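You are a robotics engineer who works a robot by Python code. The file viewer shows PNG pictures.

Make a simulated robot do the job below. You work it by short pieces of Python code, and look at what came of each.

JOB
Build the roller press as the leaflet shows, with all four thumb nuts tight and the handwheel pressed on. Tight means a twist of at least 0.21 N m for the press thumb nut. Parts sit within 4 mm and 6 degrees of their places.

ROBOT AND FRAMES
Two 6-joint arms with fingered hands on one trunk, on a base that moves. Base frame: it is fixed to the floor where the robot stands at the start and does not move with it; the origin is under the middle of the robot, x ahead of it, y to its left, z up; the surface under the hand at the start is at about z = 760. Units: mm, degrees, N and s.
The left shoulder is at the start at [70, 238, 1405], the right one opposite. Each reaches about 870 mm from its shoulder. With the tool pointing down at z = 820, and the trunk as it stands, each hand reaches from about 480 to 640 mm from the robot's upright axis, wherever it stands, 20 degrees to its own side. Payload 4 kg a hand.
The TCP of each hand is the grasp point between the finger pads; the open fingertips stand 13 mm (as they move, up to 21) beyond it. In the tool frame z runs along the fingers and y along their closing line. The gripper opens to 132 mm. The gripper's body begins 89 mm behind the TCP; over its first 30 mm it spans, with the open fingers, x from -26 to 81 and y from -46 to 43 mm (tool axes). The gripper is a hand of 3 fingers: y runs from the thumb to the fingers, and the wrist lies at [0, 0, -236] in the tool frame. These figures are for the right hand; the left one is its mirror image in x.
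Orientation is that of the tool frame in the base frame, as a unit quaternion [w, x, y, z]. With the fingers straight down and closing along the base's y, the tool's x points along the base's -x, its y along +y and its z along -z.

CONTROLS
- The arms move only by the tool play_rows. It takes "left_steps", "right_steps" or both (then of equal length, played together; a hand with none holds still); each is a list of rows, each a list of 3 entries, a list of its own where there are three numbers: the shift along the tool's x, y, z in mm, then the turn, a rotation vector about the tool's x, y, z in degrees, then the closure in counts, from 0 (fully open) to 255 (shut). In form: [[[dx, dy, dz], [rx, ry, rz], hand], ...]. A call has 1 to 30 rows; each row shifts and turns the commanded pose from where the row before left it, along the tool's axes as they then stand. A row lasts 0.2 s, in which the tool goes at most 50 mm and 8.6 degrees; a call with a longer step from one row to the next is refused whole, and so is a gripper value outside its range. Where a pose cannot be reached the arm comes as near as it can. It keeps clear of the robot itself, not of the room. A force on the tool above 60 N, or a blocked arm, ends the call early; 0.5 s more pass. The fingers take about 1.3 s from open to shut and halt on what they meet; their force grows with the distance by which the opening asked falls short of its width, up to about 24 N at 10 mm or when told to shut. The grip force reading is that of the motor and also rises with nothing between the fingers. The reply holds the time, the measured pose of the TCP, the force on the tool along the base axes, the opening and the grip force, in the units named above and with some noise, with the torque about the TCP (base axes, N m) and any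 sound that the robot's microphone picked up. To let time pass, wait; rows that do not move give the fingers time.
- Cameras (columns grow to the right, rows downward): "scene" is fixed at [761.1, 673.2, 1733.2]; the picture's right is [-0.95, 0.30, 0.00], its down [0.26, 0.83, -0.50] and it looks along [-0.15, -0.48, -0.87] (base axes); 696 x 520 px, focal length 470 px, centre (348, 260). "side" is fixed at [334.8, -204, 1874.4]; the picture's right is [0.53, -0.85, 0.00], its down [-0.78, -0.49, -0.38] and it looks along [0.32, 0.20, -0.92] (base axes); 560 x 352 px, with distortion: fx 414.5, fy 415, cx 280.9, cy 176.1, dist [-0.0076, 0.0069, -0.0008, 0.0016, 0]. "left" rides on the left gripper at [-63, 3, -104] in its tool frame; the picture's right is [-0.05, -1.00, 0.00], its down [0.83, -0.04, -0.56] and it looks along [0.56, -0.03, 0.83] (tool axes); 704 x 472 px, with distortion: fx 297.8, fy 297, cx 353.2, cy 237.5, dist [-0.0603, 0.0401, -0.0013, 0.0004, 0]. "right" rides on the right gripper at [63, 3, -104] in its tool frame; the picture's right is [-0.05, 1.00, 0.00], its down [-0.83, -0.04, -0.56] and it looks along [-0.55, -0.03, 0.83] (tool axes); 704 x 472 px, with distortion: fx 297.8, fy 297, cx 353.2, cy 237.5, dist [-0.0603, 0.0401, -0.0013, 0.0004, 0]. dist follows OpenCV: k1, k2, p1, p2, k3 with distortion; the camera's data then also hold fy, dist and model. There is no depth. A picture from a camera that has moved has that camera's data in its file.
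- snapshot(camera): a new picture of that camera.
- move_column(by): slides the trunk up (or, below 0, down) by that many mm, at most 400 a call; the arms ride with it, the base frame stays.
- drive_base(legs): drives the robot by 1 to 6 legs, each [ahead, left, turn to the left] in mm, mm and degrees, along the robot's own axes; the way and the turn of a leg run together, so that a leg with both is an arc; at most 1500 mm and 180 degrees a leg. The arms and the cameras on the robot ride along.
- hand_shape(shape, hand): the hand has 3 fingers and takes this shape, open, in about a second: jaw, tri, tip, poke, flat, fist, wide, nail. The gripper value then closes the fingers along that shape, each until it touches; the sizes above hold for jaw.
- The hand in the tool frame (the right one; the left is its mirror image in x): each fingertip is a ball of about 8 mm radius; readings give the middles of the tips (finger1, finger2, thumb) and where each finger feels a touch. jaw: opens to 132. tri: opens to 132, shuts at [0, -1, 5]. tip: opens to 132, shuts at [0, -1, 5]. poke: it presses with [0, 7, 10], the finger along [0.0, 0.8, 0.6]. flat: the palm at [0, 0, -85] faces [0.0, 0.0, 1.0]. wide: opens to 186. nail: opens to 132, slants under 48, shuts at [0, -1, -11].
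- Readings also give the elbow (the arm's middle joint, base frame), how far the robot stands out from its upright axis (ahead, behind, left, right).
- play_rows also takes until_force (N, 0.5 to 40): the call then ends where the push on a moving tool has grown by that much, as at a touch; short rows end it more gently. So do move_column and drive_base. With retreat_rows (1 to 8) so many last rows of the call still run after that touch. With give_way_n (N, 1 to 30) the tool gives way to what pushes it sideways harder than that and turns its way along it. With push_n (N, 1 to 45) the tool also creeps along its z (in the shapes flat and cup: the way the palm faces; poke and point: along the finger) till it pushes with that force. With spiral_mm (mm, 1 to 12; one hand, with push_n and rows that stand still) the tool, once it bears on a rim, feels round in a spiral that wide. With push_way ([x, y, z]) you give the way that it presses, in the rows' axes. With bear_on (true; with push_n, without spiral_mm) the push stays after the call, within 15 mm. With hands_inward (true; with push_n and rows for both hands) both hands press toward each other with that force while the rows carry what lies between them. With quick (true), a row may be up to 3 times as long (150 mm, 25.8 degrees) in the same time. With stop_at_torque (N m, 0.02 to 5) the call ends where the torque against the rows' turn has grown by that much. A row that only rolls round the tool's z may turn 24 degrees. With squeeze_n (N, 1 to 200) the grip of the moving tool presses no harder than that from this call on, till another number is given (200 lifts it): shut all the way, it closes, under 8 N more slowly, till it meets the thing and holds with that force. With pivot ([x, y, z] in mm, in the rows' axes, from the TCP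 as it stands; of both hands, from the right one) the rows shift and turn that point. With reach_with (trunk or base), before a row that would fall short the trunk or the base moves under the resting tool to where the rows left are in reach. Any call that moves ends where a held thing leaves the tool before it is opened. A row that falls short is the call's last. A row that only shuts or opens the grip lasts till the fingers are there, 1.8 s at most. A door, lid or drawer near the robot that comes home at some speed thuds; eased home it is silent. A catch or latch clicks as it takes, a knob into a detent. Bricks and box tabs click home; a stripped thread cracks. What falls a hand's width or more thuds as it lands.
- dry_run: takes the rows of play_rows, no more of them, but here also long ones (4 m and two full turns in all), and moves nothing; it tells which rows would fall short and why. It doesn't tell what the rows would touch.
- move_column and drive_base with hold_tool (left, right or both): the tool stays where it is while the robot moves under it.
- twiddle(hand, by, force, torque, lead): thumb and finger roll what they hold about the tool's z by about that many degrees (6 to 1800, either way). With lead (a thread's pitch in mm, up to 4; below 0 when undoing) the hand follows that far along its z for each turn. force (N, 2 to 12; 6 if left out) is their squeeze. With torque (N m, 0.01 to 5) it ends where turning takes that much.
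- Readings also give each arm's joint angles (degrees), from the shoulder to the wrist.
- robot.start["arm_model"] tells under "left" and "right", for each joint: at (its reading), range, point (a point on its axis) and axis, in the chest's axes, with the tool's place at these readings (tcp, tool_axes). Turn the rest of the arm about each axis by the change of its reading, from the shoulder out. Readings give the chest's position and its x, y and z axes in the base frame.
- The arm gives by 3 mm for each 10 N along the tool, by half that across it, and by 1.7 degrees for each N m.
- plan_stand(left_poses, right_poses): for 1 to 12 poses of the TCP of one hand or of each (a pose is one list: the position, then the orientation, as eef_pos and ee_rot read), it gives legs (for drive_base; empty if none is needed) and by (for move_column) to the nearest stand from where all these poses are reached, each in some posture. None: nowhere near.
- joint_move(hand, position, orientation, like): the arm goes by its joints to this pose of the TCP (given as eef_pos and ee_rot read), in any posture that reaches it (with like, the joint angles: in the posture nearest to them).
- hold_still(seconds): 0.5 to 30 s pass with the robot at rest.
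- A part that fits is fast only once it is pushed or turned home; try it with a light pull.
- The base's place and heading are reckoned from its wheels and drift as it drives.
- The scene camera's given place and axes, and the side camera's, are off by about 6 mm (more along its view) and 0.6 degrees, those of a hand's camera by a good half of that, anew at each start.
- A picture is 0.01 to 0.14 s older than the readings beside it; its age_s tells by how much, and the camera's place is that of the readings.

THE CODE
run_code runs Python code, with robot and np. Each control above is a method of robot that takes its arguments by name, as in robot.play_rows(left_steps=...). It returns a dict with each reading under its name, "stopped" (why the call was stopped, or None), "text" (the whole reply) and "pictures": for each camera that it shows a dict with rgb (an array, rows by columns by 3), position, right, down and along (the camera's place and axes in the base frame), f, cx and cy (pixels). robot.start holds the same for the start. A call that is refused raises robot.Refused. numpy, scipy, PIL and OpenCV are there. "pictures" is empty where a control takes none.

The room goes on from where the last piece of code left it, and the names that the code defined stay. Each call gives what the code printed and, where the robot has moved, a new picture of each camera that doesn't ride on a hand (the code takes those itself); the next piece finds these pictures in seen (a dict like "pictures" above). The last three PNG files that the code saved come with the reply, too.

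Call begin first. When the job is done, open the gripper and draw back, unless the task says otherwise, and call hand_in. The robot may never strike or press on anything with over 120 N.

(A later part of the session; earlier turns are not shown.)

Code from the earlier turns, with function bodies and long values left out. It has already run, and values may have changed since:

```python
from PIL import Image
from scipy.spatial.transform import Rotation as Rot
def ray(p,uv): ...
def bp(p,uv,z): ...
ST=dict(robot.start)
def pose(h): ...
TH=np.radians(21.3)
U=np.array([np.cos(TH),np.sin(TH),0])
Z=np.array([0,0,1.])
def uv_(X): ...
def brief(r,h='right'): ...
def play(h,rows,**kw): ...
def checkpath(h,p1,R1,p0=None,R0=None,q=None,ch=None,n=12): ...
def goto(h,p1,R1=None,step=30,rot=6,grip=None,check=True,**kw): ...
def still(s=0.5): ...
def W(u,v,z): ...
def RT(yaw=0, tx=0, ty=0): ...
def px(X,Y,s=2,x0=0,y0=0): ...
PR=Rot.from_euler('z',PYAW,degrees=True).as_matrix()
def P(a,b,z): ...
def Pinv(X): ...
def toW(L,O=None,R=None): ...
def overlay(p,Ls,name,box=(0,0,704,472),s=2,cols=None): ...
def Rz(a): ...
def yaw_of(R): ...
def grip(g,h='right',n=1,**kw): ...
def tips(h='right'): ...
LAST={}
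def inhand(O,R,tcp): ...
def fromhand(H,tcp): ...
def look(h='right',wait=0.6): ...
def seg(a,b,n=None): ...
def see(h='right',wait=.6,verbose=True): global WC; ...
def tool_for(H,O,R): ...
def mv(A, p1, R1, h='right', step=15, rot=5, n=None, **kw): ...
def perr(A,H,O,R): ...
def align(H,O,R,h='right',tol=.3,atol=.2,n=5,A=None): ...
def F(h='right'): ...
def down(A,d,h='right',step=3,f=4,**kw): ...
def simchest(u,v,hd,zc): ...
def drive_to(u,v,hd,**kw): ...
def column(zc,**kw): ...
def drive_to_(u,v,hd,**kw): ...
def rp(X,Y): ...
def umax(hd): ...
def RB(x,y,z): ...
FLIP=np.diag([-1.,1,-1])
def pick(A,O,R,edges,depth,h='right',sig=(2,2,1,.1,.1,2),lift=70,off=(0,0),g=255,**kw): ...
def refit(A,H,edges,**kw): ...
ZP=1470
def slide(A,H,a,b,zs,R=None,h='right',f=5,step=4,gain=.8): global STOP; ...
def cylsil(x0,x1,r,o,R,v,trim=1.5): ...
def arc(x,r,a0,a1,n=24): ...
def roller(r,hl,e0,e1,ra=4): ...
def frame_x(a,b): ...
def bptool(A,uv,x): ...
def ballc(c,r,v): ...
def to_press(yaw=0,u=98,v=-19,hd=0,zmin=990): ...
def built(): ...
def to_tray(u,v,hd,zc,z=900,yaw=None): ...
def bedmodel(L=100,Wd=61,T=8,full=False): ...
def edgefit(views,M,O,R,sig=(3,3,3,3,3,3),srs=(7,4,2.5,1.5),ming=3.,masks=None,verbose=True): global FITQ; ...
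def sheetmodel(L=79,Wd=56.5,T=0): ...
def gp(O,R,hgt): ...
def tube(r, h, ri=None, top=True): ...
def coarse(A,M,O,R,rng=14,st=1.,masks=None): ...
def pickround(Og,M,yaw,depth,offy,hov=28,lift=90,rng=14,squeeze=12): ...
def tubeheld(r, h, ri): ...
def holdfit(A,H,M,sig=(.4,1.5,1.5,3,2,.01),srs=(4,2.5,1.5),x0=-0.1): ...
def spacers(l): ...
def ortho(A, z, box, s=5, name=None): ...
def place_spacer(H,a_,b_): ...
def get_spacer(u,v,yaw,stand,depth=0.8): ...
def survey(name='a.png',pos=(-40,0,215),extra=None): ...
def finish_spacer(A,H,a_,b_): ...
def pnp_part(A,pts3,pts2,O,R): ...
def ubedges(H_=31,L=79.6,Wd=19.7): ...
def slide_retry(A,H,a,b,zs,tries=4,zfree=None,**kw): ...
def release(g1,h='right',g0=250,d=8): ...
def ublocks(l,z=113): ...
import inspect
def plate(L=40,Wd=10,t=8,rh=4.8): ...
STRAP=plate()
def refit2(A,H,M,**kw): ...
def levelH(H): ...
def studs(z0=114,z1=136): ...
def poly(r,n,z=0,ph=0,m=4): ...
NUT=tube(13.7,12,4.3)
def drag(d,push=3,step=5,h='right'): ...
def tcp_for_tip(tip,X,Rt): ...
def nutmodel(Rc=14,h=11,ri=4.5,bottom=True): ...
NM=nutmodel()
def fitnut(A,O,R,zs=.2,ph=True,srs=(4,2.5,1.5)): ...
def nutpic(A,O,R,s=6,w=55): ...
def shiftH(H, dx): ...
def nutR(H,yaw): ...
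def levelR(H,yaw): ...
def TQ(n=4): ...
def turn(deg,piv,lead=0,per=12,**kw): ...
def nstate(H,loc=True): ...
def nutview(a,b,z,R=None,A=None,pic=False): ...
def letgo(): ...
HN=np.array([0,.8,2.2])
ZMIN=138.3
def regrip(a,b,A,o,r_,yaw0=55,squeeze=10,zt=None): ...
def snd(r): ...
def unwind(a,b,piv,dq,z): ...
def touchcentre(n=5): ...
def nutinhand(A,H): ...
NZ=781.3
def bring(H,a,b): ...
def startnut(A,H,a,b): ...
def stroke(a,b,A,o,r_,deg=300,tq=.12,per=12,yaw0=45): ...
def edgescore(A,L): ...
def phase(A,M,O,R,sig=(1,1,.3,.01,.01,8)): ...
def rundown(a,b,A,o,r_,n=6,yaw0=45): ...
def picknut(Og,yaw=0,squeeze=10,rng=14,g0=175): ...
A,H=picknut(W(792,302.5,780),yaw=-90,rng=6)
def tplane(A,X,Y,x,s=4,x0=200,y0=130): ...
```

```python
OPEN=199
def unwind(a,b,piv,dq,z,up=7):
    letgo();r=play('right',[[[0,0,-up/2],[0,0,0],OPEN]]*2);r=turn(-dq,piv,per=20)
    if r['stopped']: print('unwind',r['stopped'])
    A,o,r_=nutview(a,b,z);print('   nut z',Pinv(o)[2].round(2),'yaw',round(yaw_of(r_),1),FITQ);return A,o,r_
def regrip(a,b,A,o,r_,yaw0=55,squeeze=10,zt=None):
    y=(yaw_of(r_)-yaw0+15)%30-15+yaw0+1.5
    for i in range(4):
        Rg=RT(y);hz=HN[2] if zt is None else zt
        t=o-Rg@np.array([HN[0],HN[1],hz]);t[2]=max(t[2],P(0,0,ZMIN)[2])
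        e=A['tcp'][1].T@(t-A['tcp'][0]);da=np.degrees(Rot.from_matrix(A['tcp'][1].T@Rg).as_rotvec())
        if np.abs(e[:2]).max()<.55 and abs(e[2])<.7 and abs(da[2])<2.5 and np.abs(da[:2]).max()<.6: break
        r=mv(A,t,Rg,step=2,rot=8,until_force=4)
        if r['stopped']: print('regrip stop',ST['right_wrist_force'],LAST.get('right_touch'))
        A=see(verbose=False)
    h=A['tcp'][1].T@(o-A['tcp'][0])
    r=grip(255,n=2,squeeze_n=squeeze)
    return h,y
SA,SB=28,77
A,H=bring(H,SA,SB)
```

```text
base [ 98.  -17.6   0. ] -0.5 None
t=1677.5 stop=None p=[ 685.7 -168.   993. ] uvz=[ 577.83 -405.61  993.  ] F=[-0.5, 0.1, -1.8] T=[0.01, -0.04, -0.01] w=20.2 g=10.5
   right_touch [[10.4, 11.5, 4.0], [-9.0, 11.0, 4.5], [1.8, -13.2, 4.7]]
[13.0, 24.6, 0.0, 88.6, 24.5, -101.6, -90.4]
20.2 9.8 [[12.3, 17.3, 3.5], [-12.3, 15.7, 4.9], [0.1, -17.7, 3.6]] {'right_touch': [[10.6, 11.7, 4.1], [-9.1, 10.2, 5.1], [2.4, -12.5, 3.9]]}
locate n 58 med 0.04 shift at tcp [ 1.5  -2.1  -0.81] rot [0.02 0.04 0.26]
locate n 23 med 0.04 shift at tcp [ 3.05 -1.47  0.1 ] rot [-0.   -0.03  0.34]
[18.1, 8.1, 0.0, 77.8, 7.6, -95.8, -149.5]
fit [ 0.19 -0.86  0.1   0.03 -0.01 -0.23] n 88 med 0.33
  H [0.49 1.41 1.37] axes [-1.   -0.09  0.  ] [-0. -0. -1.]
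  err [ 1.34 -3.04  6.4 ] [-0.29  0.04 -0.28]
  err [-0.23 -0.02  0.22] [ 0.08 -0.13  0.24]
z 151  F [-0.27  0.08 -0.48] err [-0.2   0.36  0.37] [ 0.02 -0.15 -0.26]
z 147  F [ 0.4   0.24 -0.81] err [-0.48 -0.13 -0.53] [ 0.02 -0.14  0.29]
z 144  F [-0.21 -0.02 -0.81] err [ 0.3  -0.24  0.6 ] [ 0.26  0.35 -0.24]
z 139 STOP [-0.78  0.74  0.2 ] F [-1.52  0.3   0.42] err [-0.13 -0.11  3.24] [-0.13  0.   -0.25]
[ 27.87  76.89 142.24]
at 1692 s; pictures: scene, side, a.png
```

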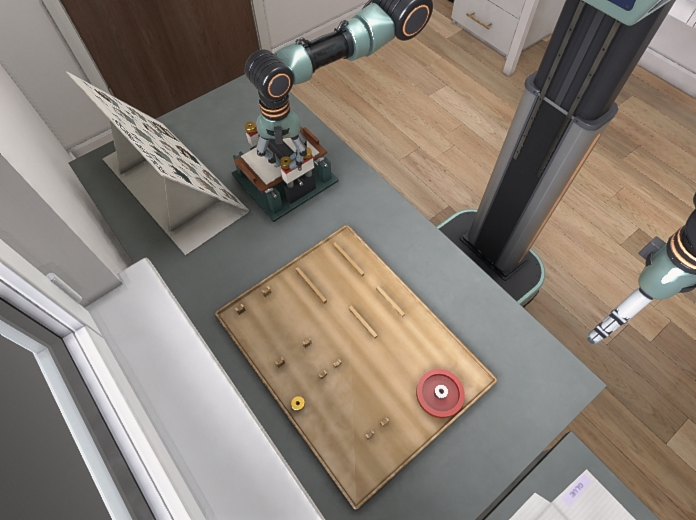

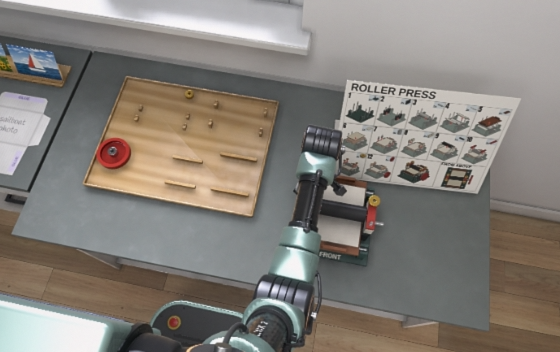

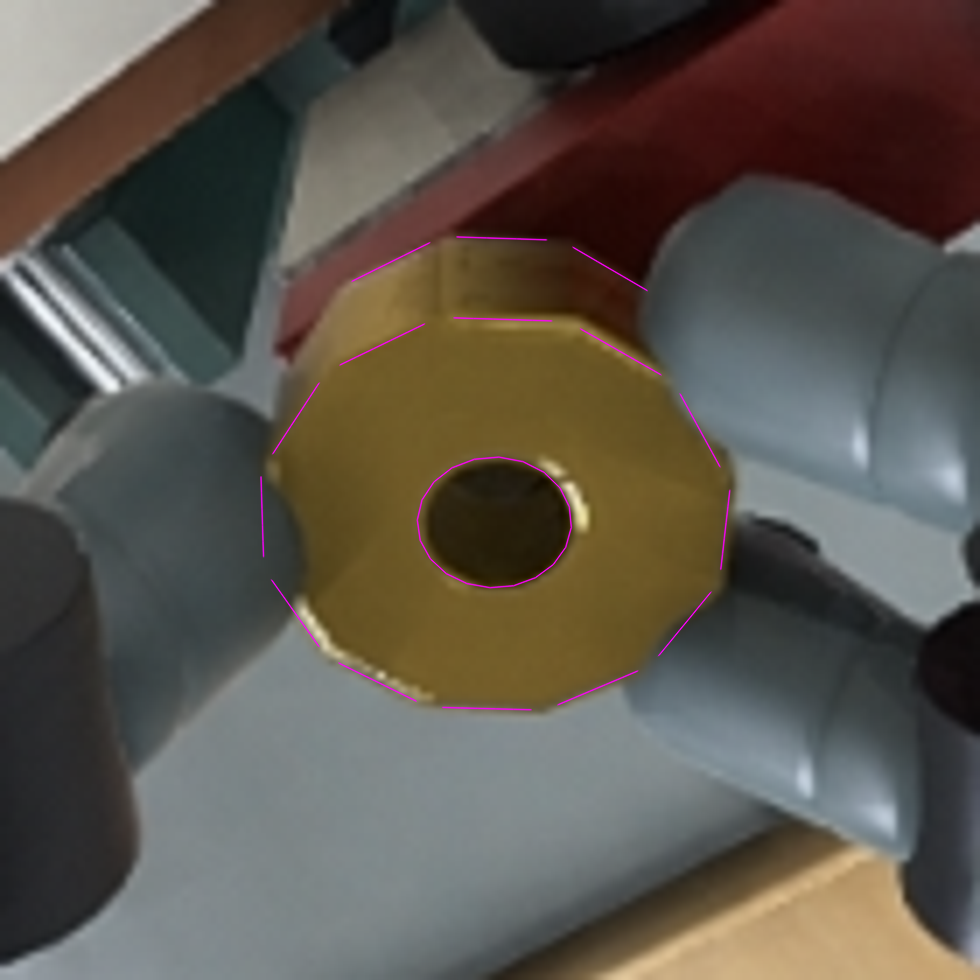

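```python
piv,dq,ok=startnut(A,H,SA,SB)
A,o,r_=unwind(SA,SB,piv,dq,141.5)
A,o,r_=rundown(SA,SB,A,o,r_,n=6,yaw0=45)
```

```text
None {}
nut [ 28.24  76.56 141.49] yaw -92.1 q7 0.2 F [ 1.13 -1.92  2.02] T [0.02 0.01 0.03] w 20.5 9.6
None {}
nut [ 26.94  77.85 141.37] yaw 118.1 q7 149.9 F [-1.93  0.73  2.01] T [0.03 0.01 0.03] w 20.0 9.8
pull False [-0.44  1.02 -3.38]
   nut z 141.29 yaw 23.4 (94, 0.44906143229422735)
h [0.19 0.54 1.94] F0 [ 1.54  0.35 -0.3 ] turned 300 F [-0.23  2.67  0.4 ] T [ 0.   -0.02  0.04] g 10.2  {}
   nut z 140.16 yaw 25.5 (95, 0.4950663992626702)
h [-0.46  1.15  2.42] F0 [ 1.69 -0.89  1.1 ] turned 300 F [ 0.24 -1.82  0.7 ] T [-0.02 -0.01  0.06] g 10.4  {}
   nut z 138.93 yaw 25.1 (97, 0.3771766653486769)
h [0.18 0.96 2.1 ] F0 [ 0.78 -0.2  -1.2 ] turned 300 F [-0.56  0.22 -1.  ] T [-0.01  0.    0.03] g 9.9  {}
   nut z 137.68 yaw 26.2 (98, 0.5007170463585746)
h [0.08 0.53 2.11] F0 [ 1.13 -0.13 -0.6 ] turned 300 F [ 0.5  -1.17  0.1 ] T [ 0.02 -0.05  0.17] g 9.8  {}
   nut z 137.21 yaw 10.0 (99, 0.3871706221617477)
h [0.32 0.5  2.09] F0 [ 0.87 -0.78  0.4 ] turned 14 F [-0.85 -0.52  0.3 ] T [ 0.01  0.01 -0.01] g 9.8 STOP stopped in row 4 (right hand): the torque grew by the amount asked; th {}
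   nut z 137.4 yaw 1.3 (95, 0.4279403608589681)
at 1793 s; pictures: scene, side, a.png
```

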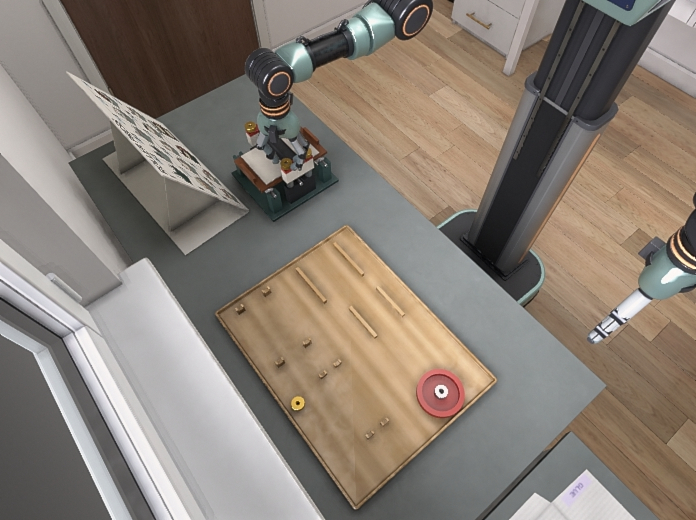

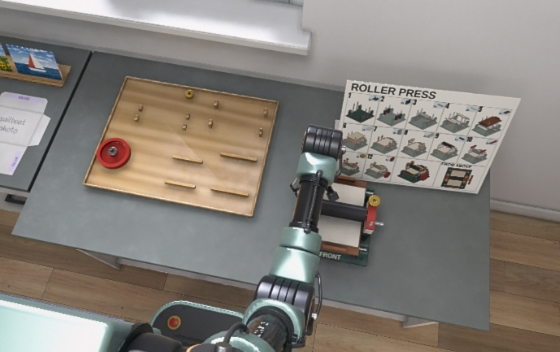

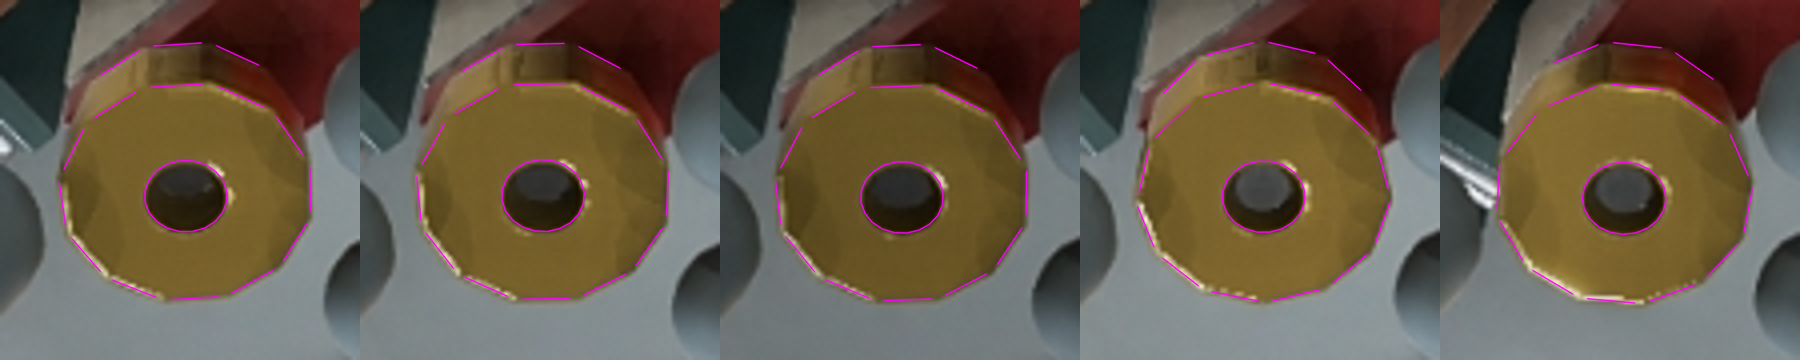

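```python
r=grip(185,n=2);A=see(verbose=False);p,Rt=A['tcp'];r=mv(A,p+Z*25,Rt,step=6,until_force=4);brief(r)
r=goto('right',P(0,0,200),RT(0));column(ZP)
to_tray(100,70,57,1280,z=860,yaw=0)
r=grip(100,n=2)
print(checkpath('right',W(895,122,783),RT(0)))
r=goto('right',W(850,122,830),RT(0),rot=8);A=look();print(ST['right_joint angles'])
ortho(A,781,(820,940,60,180),7,'a.png');Image.fromarray(A['rgb']).save('b.png')
```

```text
t=1795.5 stop=None p=[682.8 -69.7 942.8] uvz=[ 610.84 -312.97  942.8 ] F=[0.2, -0.6, 0.5] T=[0.0, 0.01, -0.01] w=35.9 g=0.0
base [100.72  72.79   0.  ] 57.5 None
t=1808.4 stop=None p=[539.6 495.6 860.7] uvz=[682.77 265.74 860.7 ] F=[-0.9, -0.1, 0.3] T=[-0.03, 0.03, 0.01] w=35.9 g=0.1
[14.8, 28.2, 0.0, 95.9, 29.3, -110.0, -29.9]
(array([ 35.54,  42.29,   0.  ,  32.79,  33.83, -78.97, -67.71]), 0.0026657800027547326, 7.389048653096864, np.float64(11.754570900112405))
[14.0, 51.0, 0.0, 66.6, 49.1, -88.9, -50.7]
at 1813 s; pictures: scene, side, a.png, b.png
```

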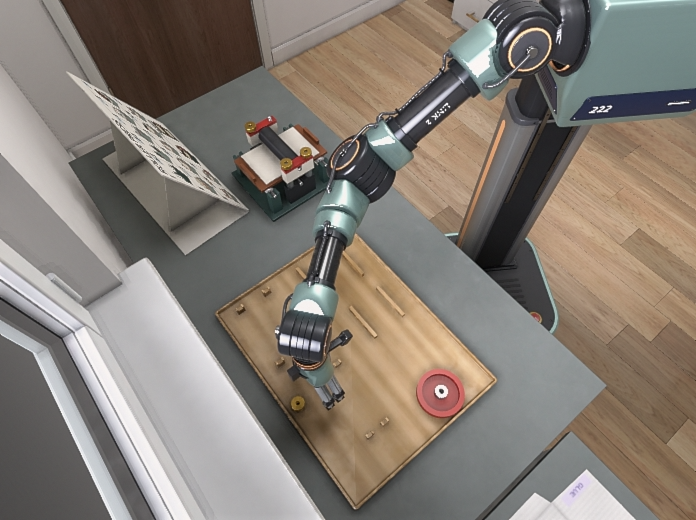

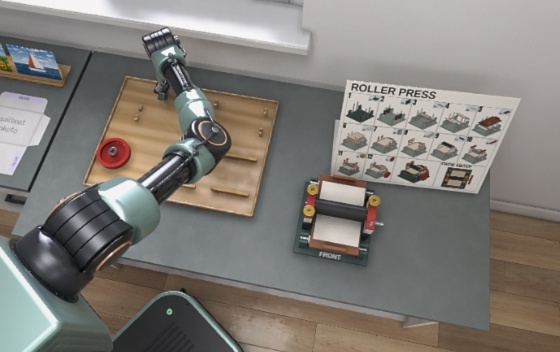

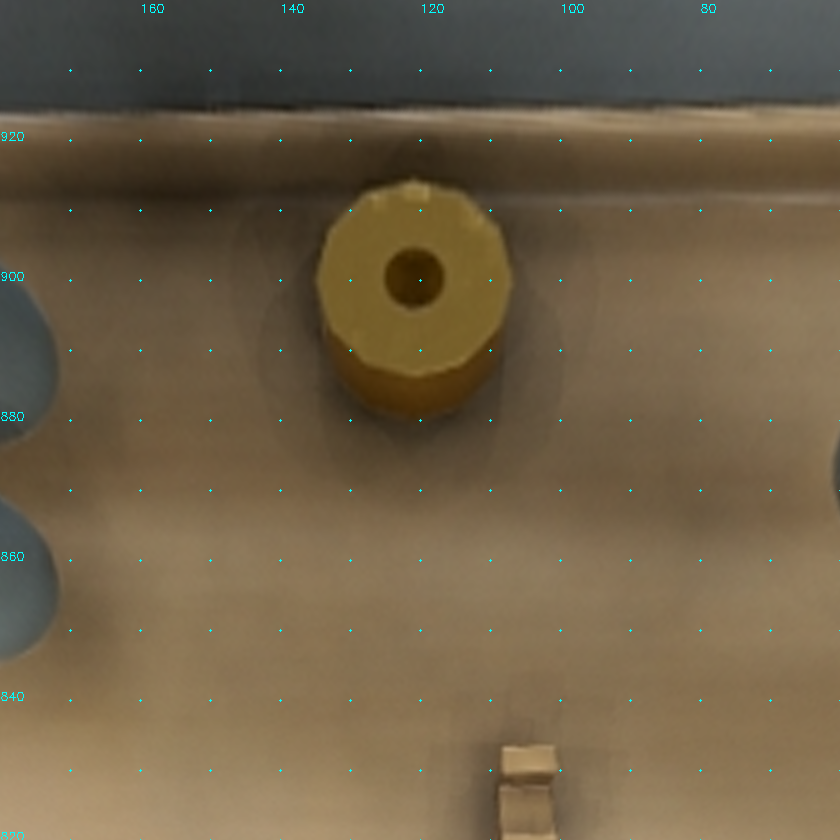

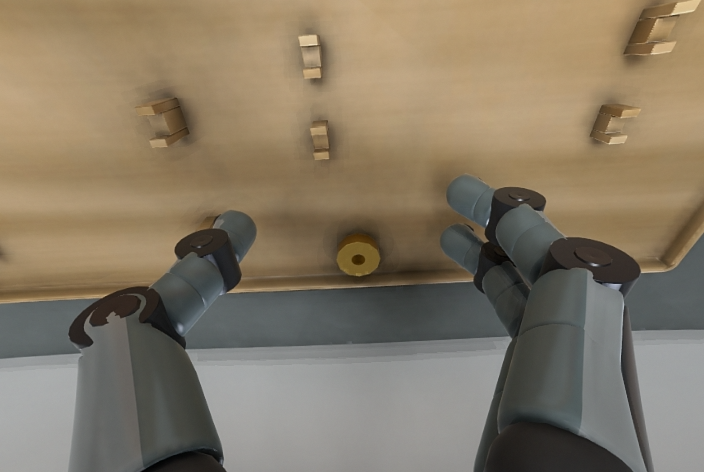

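```python
r=grip(178,n=2)
r=goto('right',W(900,121,812),RT(14),step=5,until_force=5);brief(r);assert not r['stopped']
print(ST['right_joint angles'])
A,H=picknut(W(900.5,121,780),yaw=14,rng=6,g0=178)
```

```text
t=1818.5 stop=None p=[796.2 442.5 814.2] uvz=[902.55 123.05 814.2 ] F=[0.2, -0.1, 0.3] T=[0.01, 0.04, -0.01] w=38.8 g=0.1
[34.4, 44.5, 0.0, 38.5, 35.7, -83.8, -79.6]
coarse [-0.21  2.23  0.  ]
[899.97 122.64 781.41] (105, 0.2744122229713049)
yaw 14.725977716109934
None
before [-1.86  1.41  2.13] (103, 0.4870123839124801)
before [0.3 1.  0.5] (105, 0.3008787365809099)
17.7 7.5 [[12.4, 16.6, 5.2], [-11.9, 15.1, 5.9], [0.0, -20.0, 4.0]] {'right_touch': [[6.6, 11.6, 5.3], [-8.3, 10.5, 4.5], [0.8, -12.8, 4.0]]}
18.0 7.3 [[12.1, 17.2, 6.2], [-11.9, 15.1, 5.9], [-0.1, -18.7, 3.7]] {'right_touch': [[7.1, 12.8, 4.4], [-8.0, 9.5, 4.7], [0.8, -12.7, 3.6]]}
[ 0.06 -0.01 -0.64]
fit [-0.17 -0.66  0.29 -0.   -0.44 -1.37] n 99 med 0.27
  H [ 0.47  0.64 -0.  ] axes [-1.   -0.03 -0.01] [ 0.01  0.   -1.  ]
touch centre [2.07 0.59] 13.498338370404515
fit [ 0.27  0.06 -0.47 -0.02  0.05  0.57] n 100 med 0.27
  H [ 1.5   0.74 -1.69] axes [-1.   -0.02 -0.01] [ 0.01  0.01 -1.  ]
at 1832 s; pictures: scene, side, a.png
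```

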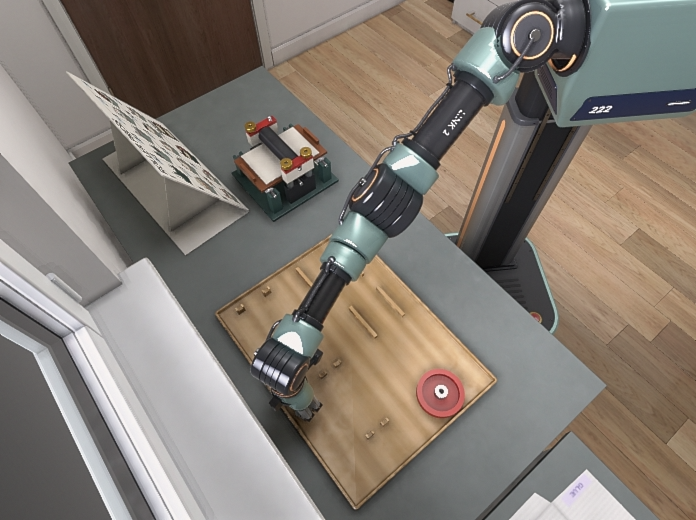

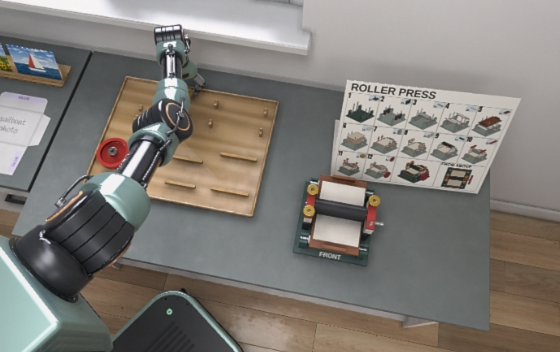

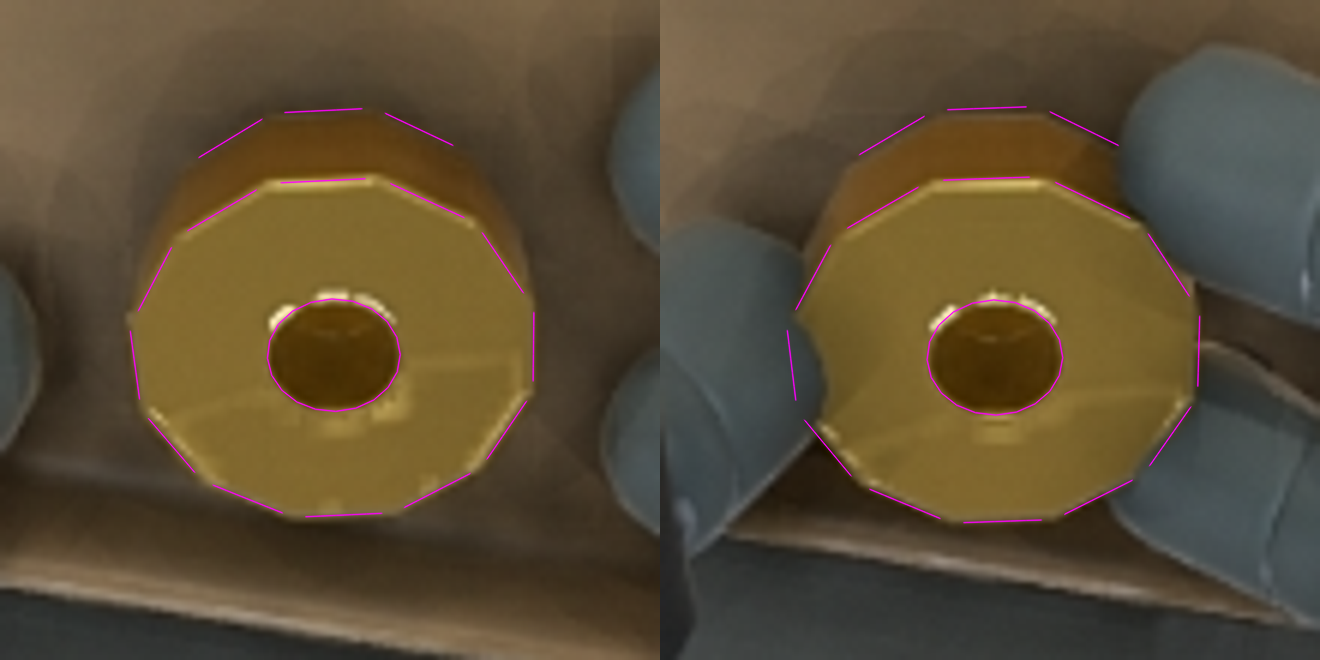

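```python
H=shiftH(H,.4-H[0][0]);H=refit2(A,H,NM,sig=(.25,1,1,.3,.3,4),srs=(2.5,1.5,1.5),ming=2)
p,Rt=pose('right');r=goto('right',p+Z*25-U*10,Rt,step=6);r=goto('right',W(800,150,850),Rt,step=20)
column(1330)
SA,SB=-28,-77
A,H=bring(H,SA,SB)
```

```text
fit [-0.09 -0.05  0.2  -0.01 -0.15 -0.75] n 99 med 0.29
  H [ 0.5   0.65 -0.06] axes [-1.   -0.03 -0.01] [ 0.01  0.01 -1.  ]
base [ 94.73 -19.12   0.  ] -0.3 None
t=1847.0 stop=None p=[ 682.6 -172.4 1033.4] uvz=[ 573.35 -408.58 1033.4 ] F=[0.0, 0.3, -0.5] T=[0.04, -0.01, 0.04] w=16.2 g=6.7
   right_touch [[7.6, 12.4, 6.2], [-7.4, 10.3, 6.0], [0.0, -12.1, 4.6]]
[14.3, 26.7, 0.0, 94.0, 27.2, -108.0, -88.4]
16.2 7.3 [[11.7, 17.1, 5.1], [-12.7, 15.7, 5.7], [-0.1, -18.7, 3.7]] {'right_touch': [[7.0, 13.1, 5.4], [-7.8, 11.0, 5.9], [1.1, -12.0, 3.3]]}
locate n 73 med 0.05 shift at tcp [ 5.16 -0.69  0.53] rot [ 0.06 -0.03  0.54]
locate n 33 med 0.03 shift at tcp [ 6.03 -0.96  0.08] rot [-0.01 -0.02  0.55]
[9.7, 30.3, 0.0, 79.5, 29.5, -90.7, -153.1]
fit [ 0.28  0.35  0.12 -0.02  0.02  0.31] n 95 med 0.2
  H [ 0.21  0.99 -0.18] axes [-1.   -0.03 -0.01] [ 0.01  0.01 -1.  ]
  err [-0.67  0.42  5.94] [-0.07 -0.27 -0.03]
  err [-0.34 -0.48  0.83] [ 0.22  0.19 -0.03]
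  err [-0.13  0.36 -0.33] [-0.11 -0.17 -0.04]
z 151  F [ 0.39 -0.02 -0.58] err [-0.29  0.62  0.87] [0.03 0.2  0.23]
z 147  F [ 0.09 -0.23 -0.5 ] err [-0.51  0.15 -0.2 ] [0.02 0.2  0.22]
z 144 STOP [ 0.52 -0.85 -0.5 ] F [ 1.21 -0.2  -0.41] err [-0.85 -0.01 -0.65] [ 0.09 -0.52 -0.29]
[-28.85 -77.01 143.35]
at 1861 s; pictures: scene, side, a.png
```

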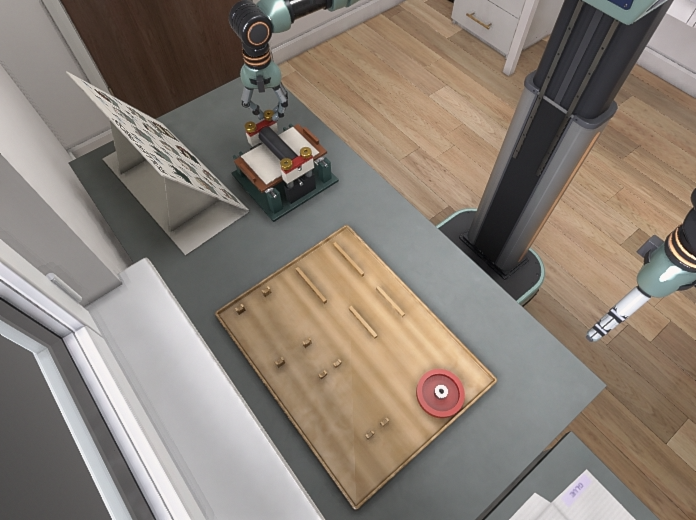

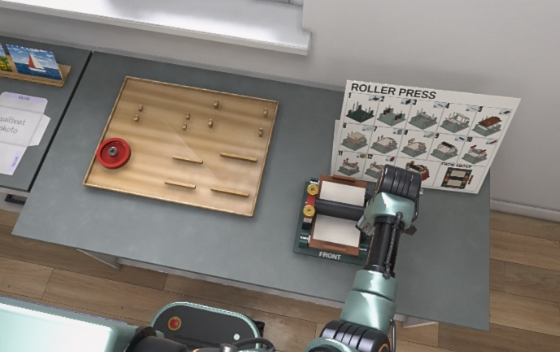

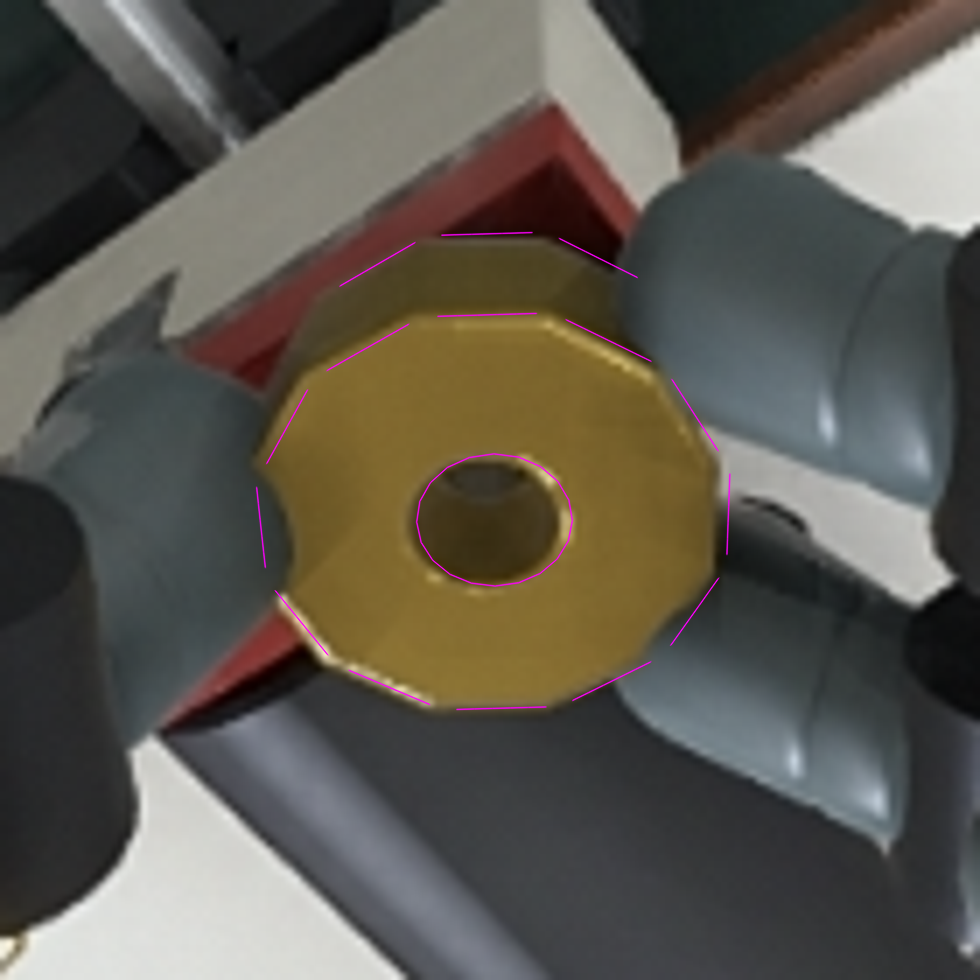

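```python
H=refit2(A,H,NM,sig=(.2,1,.2,.3,.3,4),srs=(2.5,1.5),ming=2)
A=slide(A,H,SA,SB,[139],R=levelR(H,58),f=2.5,step=1);print(Pinv(fromhand(H,A['tcp'])[0]))
assert Pinv(fromhand(H,A['tcp'])[0])[2]<143.4
piv,dq,ok=startnut(A,H,SA,SB)
A,o,r_=unwind(SA,SB,piv,dq,141.5)
A,o,r_=rundown(SA,SB,A,o,r_,n=6,yaw0=45)
```

```text
fit [ 0.01 -0.61 -0.01  0.   -0.04 -1.03] n 100 med 0.28
  H [ 0.21  0.39 -0.17] axes [-1.   -0.04 -0.01] [ 0.01  0.01 -1.  ]
z 139 STOP [-1.19  0.8  -0.9 ] F [-0.54  1.16 -0.49] err [-0.03 -0.63  4.24] [-0.04 -0.17 -0.29]
[-28.03 -77.63 143.24]
None {}
nut [-28.17 -76.86 142.34] yaw -92.1 q7 -4.6 F [-0.84  1.09  1.15] T [ 0.03 -0.04  0.01] w 19.1 10.3
None {}
nut [-29.22 -76.6  142.55] yaw 117.8 q7 145.3 F [-0.91  1.35  1.7 ] T [-0.01 -0.01  0.04] w 17.9 10.4
pull True [-0.7   1.45 -1.81]
   nut z 141.6 yaw 24.9 (102, 0.2618389282337993)
h [-0.09  0.39  2.79] F0 [ 0.04 -1.52  0.6 ] turned 300 F [ 0.41  0.48 -0.6 ] T [-0.01 -0.02  0.04] g 10.2  {}
   nut z 140.6 yaw 26.9 (103, 0.27359127454308824)
h [0.12 0.75 2.8 ] F0 [ 0.99 -1.58  0.2 ] turned 300 F [ 0.59 -0.67 -1.4 ] T [-0.01  0.    0.04] g 9.9  {}
   nut z 139.64 yaw 1.6 (99, 0.27114359549433725)
h [0.07 1.07 2.05] F0 [ 0.85 -0.56 -0.1 ] turned 270 F [ 1.47 -0.91 -1.  ] T [0.02 0.   0.02] g 10.3  {}
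   nut z 139.31 yaw 5.5 (103, 0.2580246479338567)
h [-0.3   1.11  2.85] F0 [ 1.8  -0.61  1.4 ] turned 300 F [ 1.41 -0.78  0.9 ] T [0.   0.01 0.04] g 9.9  {}
   nut z 138.15 yaw 13.1 (108, 0.37044637338073144)
h [0.08 0.55 2.83] F0 [-0.26  0.43 -0.7 ] turned 41 F [ 1.02 -0.41  1.2 ] T [0.02 0.01 0.02] g 10.0 STOP stopped in row 6 (right hand): the torque grew by the amount asked; th {}
   nut z 138.03 yaw 5.4 (102, 0.26246613230037497)
at 1961 s; pictures: scene, side, a.png
```

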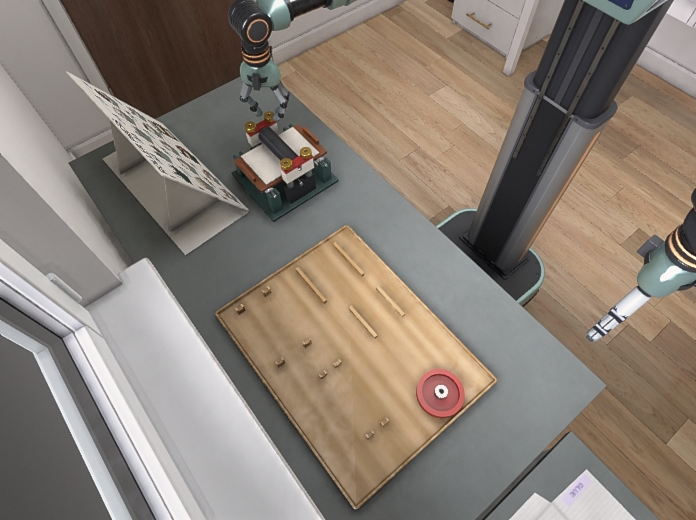

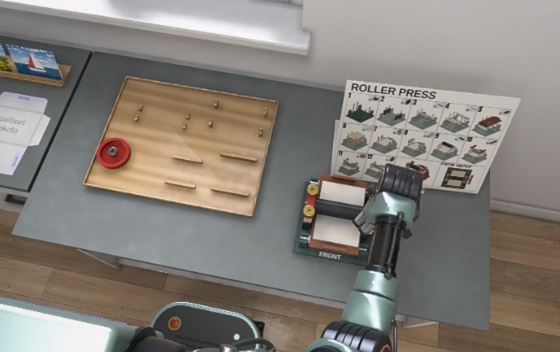

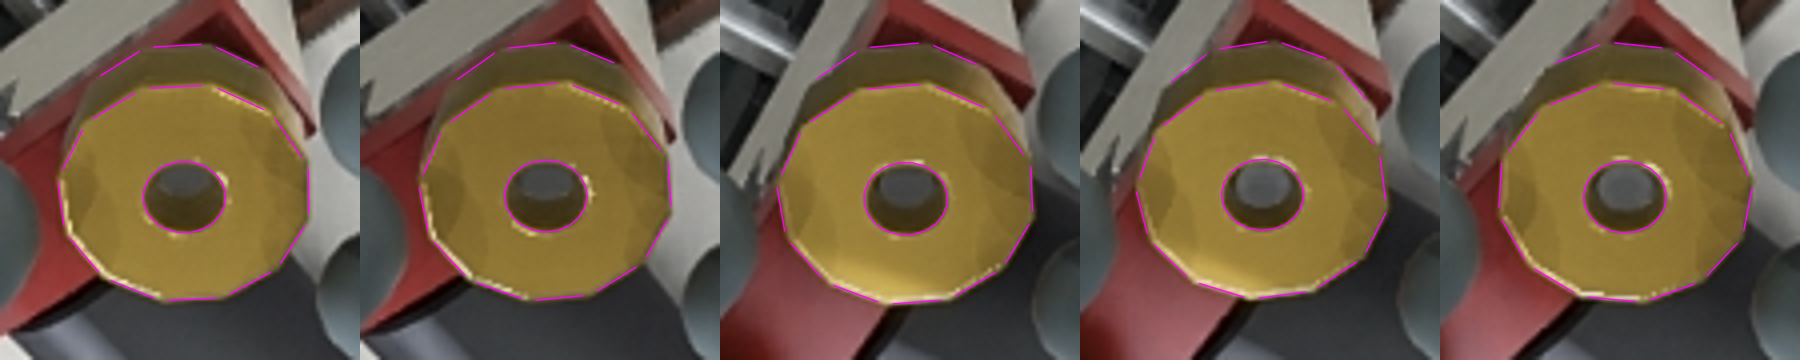

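```python
def tighten(a,b,A,o,r_,target=.29,step=3,nmax=22,yaw0=15):
    h,y=regrip(a,b,A,o,r_,yaw0=yaw0,squeeze=200,zt=1.0);piv=h+[0,0,6];r=grip(255,n=2);tips()
    A=see(verbose=False);_,o,r_=nutview(a,b,138,A=A);y0=yaw_of(r_);print('start',h,TQ(2),round(y0,1));tot=0;log=[]
    for i in range(nmax):
        r=turn(step,piv,per=step/2);tot+=step;s=snd(r);t,f=TQ(3)
        A=see(verbose=False,wait=.5);o,r_=edgefit(A,NM,o,r_,sig=(.3,.3,.5,.01,.01,4),srs=(2.5,1.5),verbose=False)
        log.append((tot,t[2],y0-yaw_of(r_)));print(tot,'T',t,'F',f,'nut turned',round(y0-yaw_of(r_),1),'pos',Pinv(o),'g',ST['right_grip_force'],s)
        if t[2]>=target or s or np.abs(f[:2]).max()>9: break
        if len(log)>4 and max(l[1] for l in log[-4:])<max(l[1] for l in log[:-4])-.02: print('no rise');break
    Image.fromarray(nutpic(A,o,r_,s=7,w=70)).save('a.png');return piv,tot,log
piv,tot,log=tighten(SA,SB,A,o,r_,nmax=10)
```

```text
17.8 24.2 [[11.7, 15.7, 4.9], [-12.5, 14.9, 4.9], [0.1, -18.0, 4.3]] {'right_touch': [[6.9, 12.7, 5.2], [-8.0, 11.5, 4.7], [0.7, -11.6, 4.3]]}
start [0.13 0.47 1.42] (array([0.01, 0.02, 0.04]), array([ 1.3 , -2.34, -0.17])) 5.2
3 T [-0.01  0.01  0.17] F [-0.72 -2.72  0.19] nut turned 1.0 pos [-27.92 -76.91 138.11] g 24.0 {}
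6 T [-0.03  0.03  0.14] F [-0.67 -2.62 -0.08] nut turned 2.1 pos [-28.04 -76.9  138.03] g 23.9 {}
9 T [-0.   -0.01  0.15] F [-0.6  -2.61  0.03] nut turned 5.2 pos [-28.   -76.97 138.16] g 24.0 {}
12 T [-0.03  0.01  0.17] F [-1.   -2.92  0.02] nut turned 8.5 pos [-28.02 -76.9  138.07] g 23.7 {}
15 T [-0.03  0.01  0.15] F [-1.06 -2.19  0.01] nut turned 11.3 pos [-28.04 -76.95 138.14] g 24.0 {}
18 T [ 0.01 -0.    0.18] F [-1.49 -2.28 -0.01] nut turned 14.4 pos [-28.   -76.81 138.24] g 24.0 {}
21 T [-0.01  0.    0.19] F [-1.59 -1.86  0.03] nut turned 16.7 pos [-28.   -76.8  138.32] g 23.7 {}
24 T [-0.01  0.03  0.18] F [-1.45 -2.16  0.03] nut turned 19.8 pos [-28.1  -76.85 138.24] g 24.1 {}
27 T [0.01 0.03 0.21] F [-1.05 -2.27  0.03] nut turned 22.8 pos [-28.04 -76.83 138.32] g 24.3 {}
30 T [-0.01 -0.    0.24] F [-0.97 -2.5   0.21] nut turned 25.5 pos [-28.09 -76.84 138.25] g 24.0 {}
at 1996 s; pictures: scene, side, a.png
```

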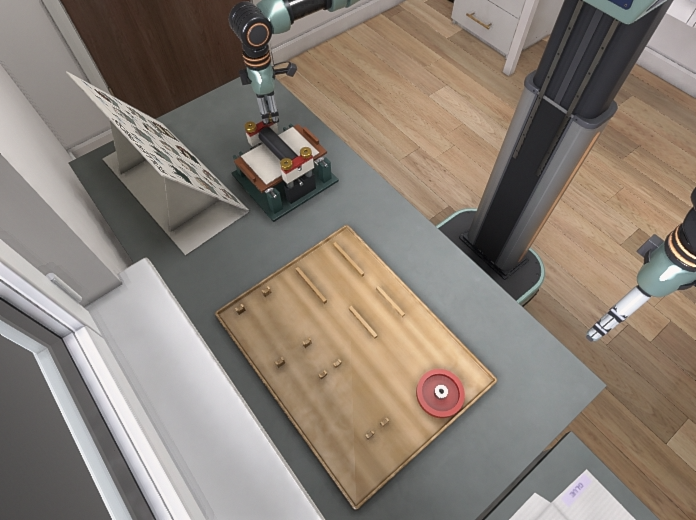

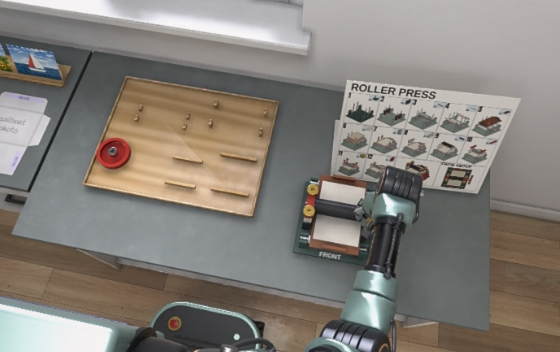

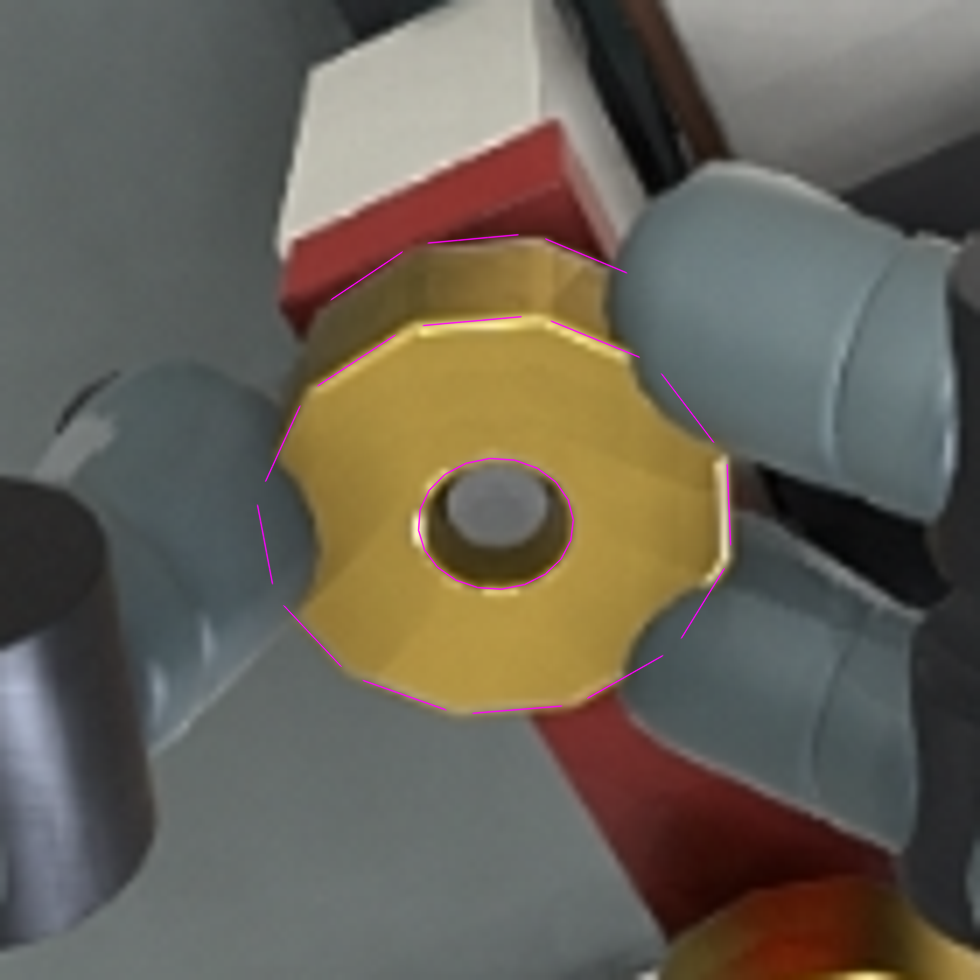

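```python
def tmore(piv,target=.30,step=4,nmax=12):
    tot=0;log=[]
    for i in range(nmax):
        r=turn(step,piv,per=step/2);tot+=step;s=snd(r);t,f=TQ(4);log.append(t[2]);print(tot,'T',t,'F',f,'g',ST['right_grip_force'],s)
        if t[2]>=target or s or np.abs(f[:2]).max()>9: break
        if len(log)>3 and max(log[-3:])<max(log[:-3])-.015: print('no rise');break
    return tot,log
tot,log=tmore(piv,nmax=8)
A,o,r_=nutview(SA,SB,138);print(Pinv(o),yaw_of(r_),TQ(6))
overlay(A,toW(NM(o,r_,A),o,r_)+toW(STRAP(P(0,-77,122.3),PR,A),P(0,-77,122.3),PR)+toW(STRAP(P(0,77,122.3),PR,A),P(0,77,122.3),PR),'a.png');
```

```text
4 T [-0.01  0.02  0.24] F [ 0.78 -1.    0.02] g 24.2 {}
8 T [-0.02  0.03  0.26] F [-0.88 -2.11 -0.1 ] g 24.1 {}
12 T [-0.01  0.04  0.27] F [-2.86 -0.81  0.04] g 24.3 {}
16 T [-0.    0.03  0.19] F [-1.32 -2.07 -0.06] g 23.9 {}
20 T [-0.02  0.02  0.25] F [-0.86 -2.56  0.12] g 24.0 {}
24 T [-0.01  0.03  0.25] F [-1.56 -2.02 -0.19] g 23.8 {}
no rise
[-28.   -76.99 138.11] 16.385916660963684 (array([0.  , 0.01, 0.26]), array([-1.6 , -2.01, -0.06]))
at 2017 s; pictures: scene, side, a.png
```

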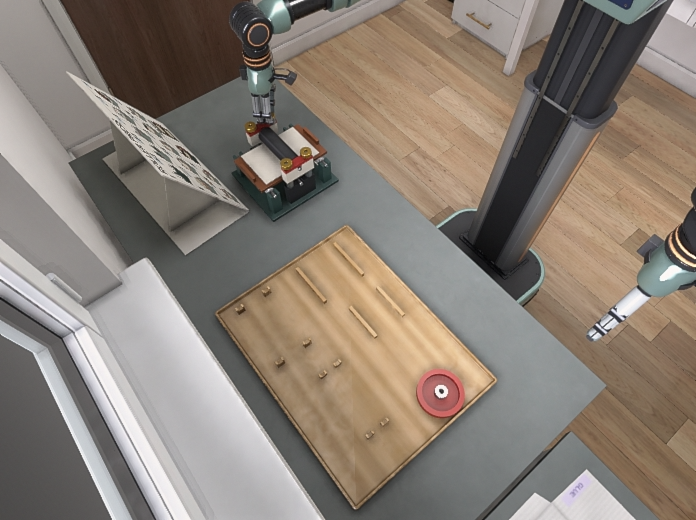

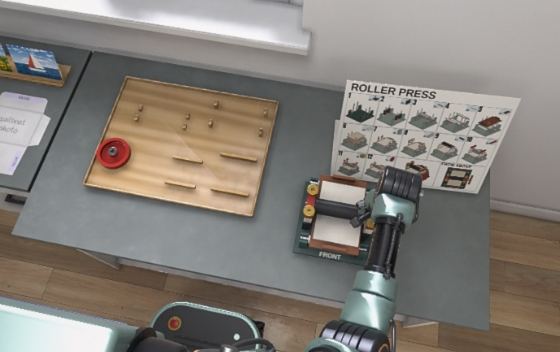

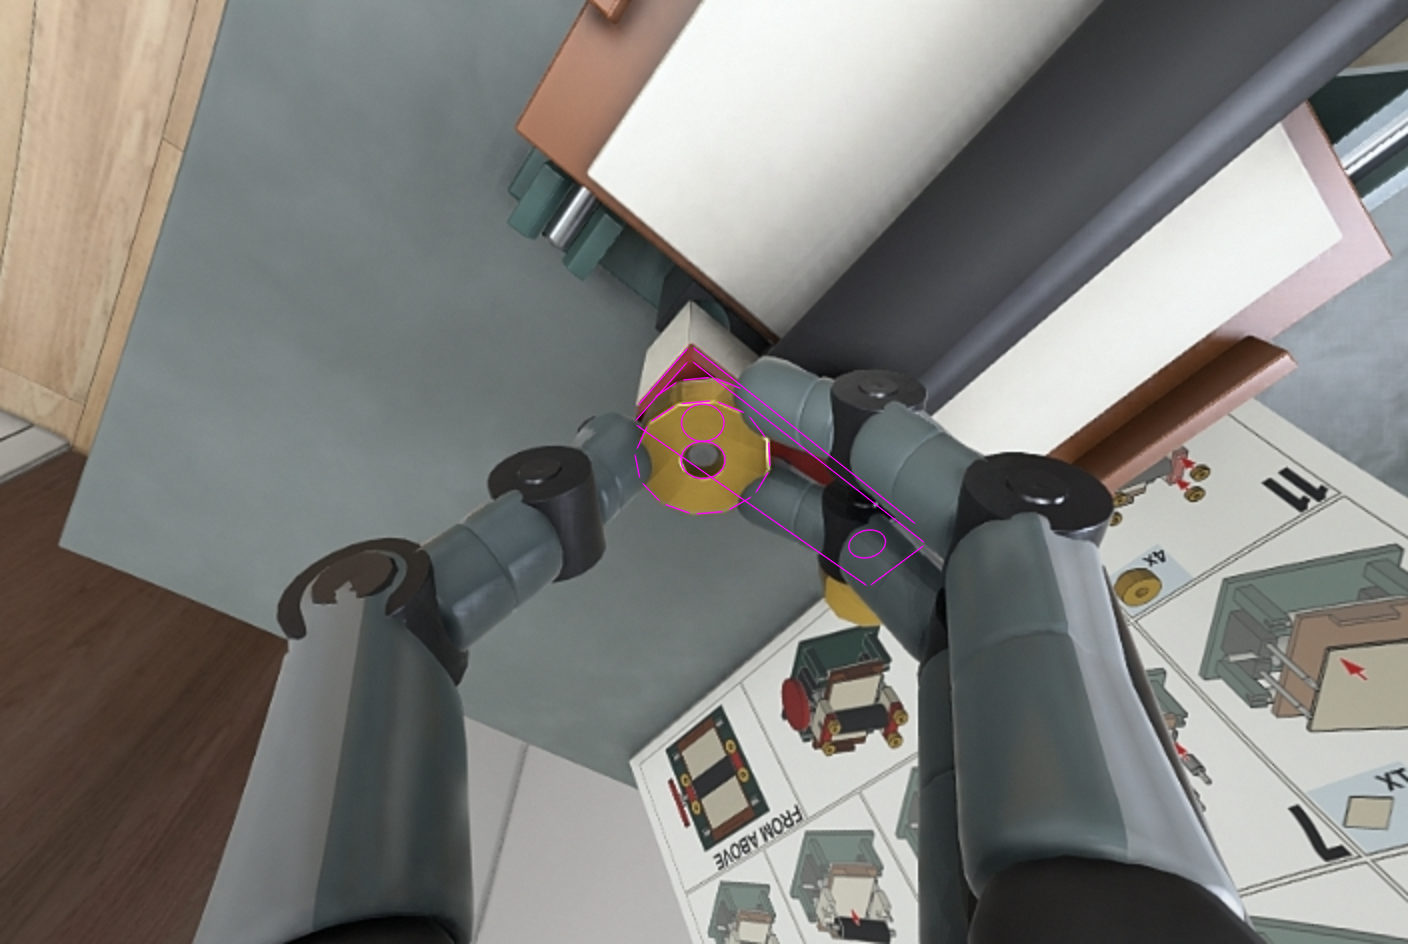

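```python
A,o,r_=nutview(SA,SB,138);y0=yaw_of(r_)
r=turn(-4,piv,per=2);t0=TQ(4);print('relaxed',t0)
r=turn(14,piv,per=1,stop_at_torque=float(.30-t0[0][2]));print(r['stopped'],np.array(ST['right_ft_torque'])@PR,snd(r));print(TQ(4))
A=see(verbose=False);o,r_=edgefit(A,NM,o,r_,sig=(.3,.3,.5,.01,.01,6),srs=(2.5,1.5,1.5),verbose=False);print('nut turned',y0-yaw_of(r_))
```

```text
relaxed (array([-0.  ,  0.01,  0.08]), array([-2.63, -1.85, -0.12]))
stopped in row 5 (right hand): the torque grew by the amount asked; the commanded pose is now the measured one [-0.01  0.01  0.24] {}
(array([ 0.  , -0.03,  0.24]), array([-0.01, -0.72, -0.05]))
nut turned 0.005077442004086663
at 2025 s; pictures: scene, side
```

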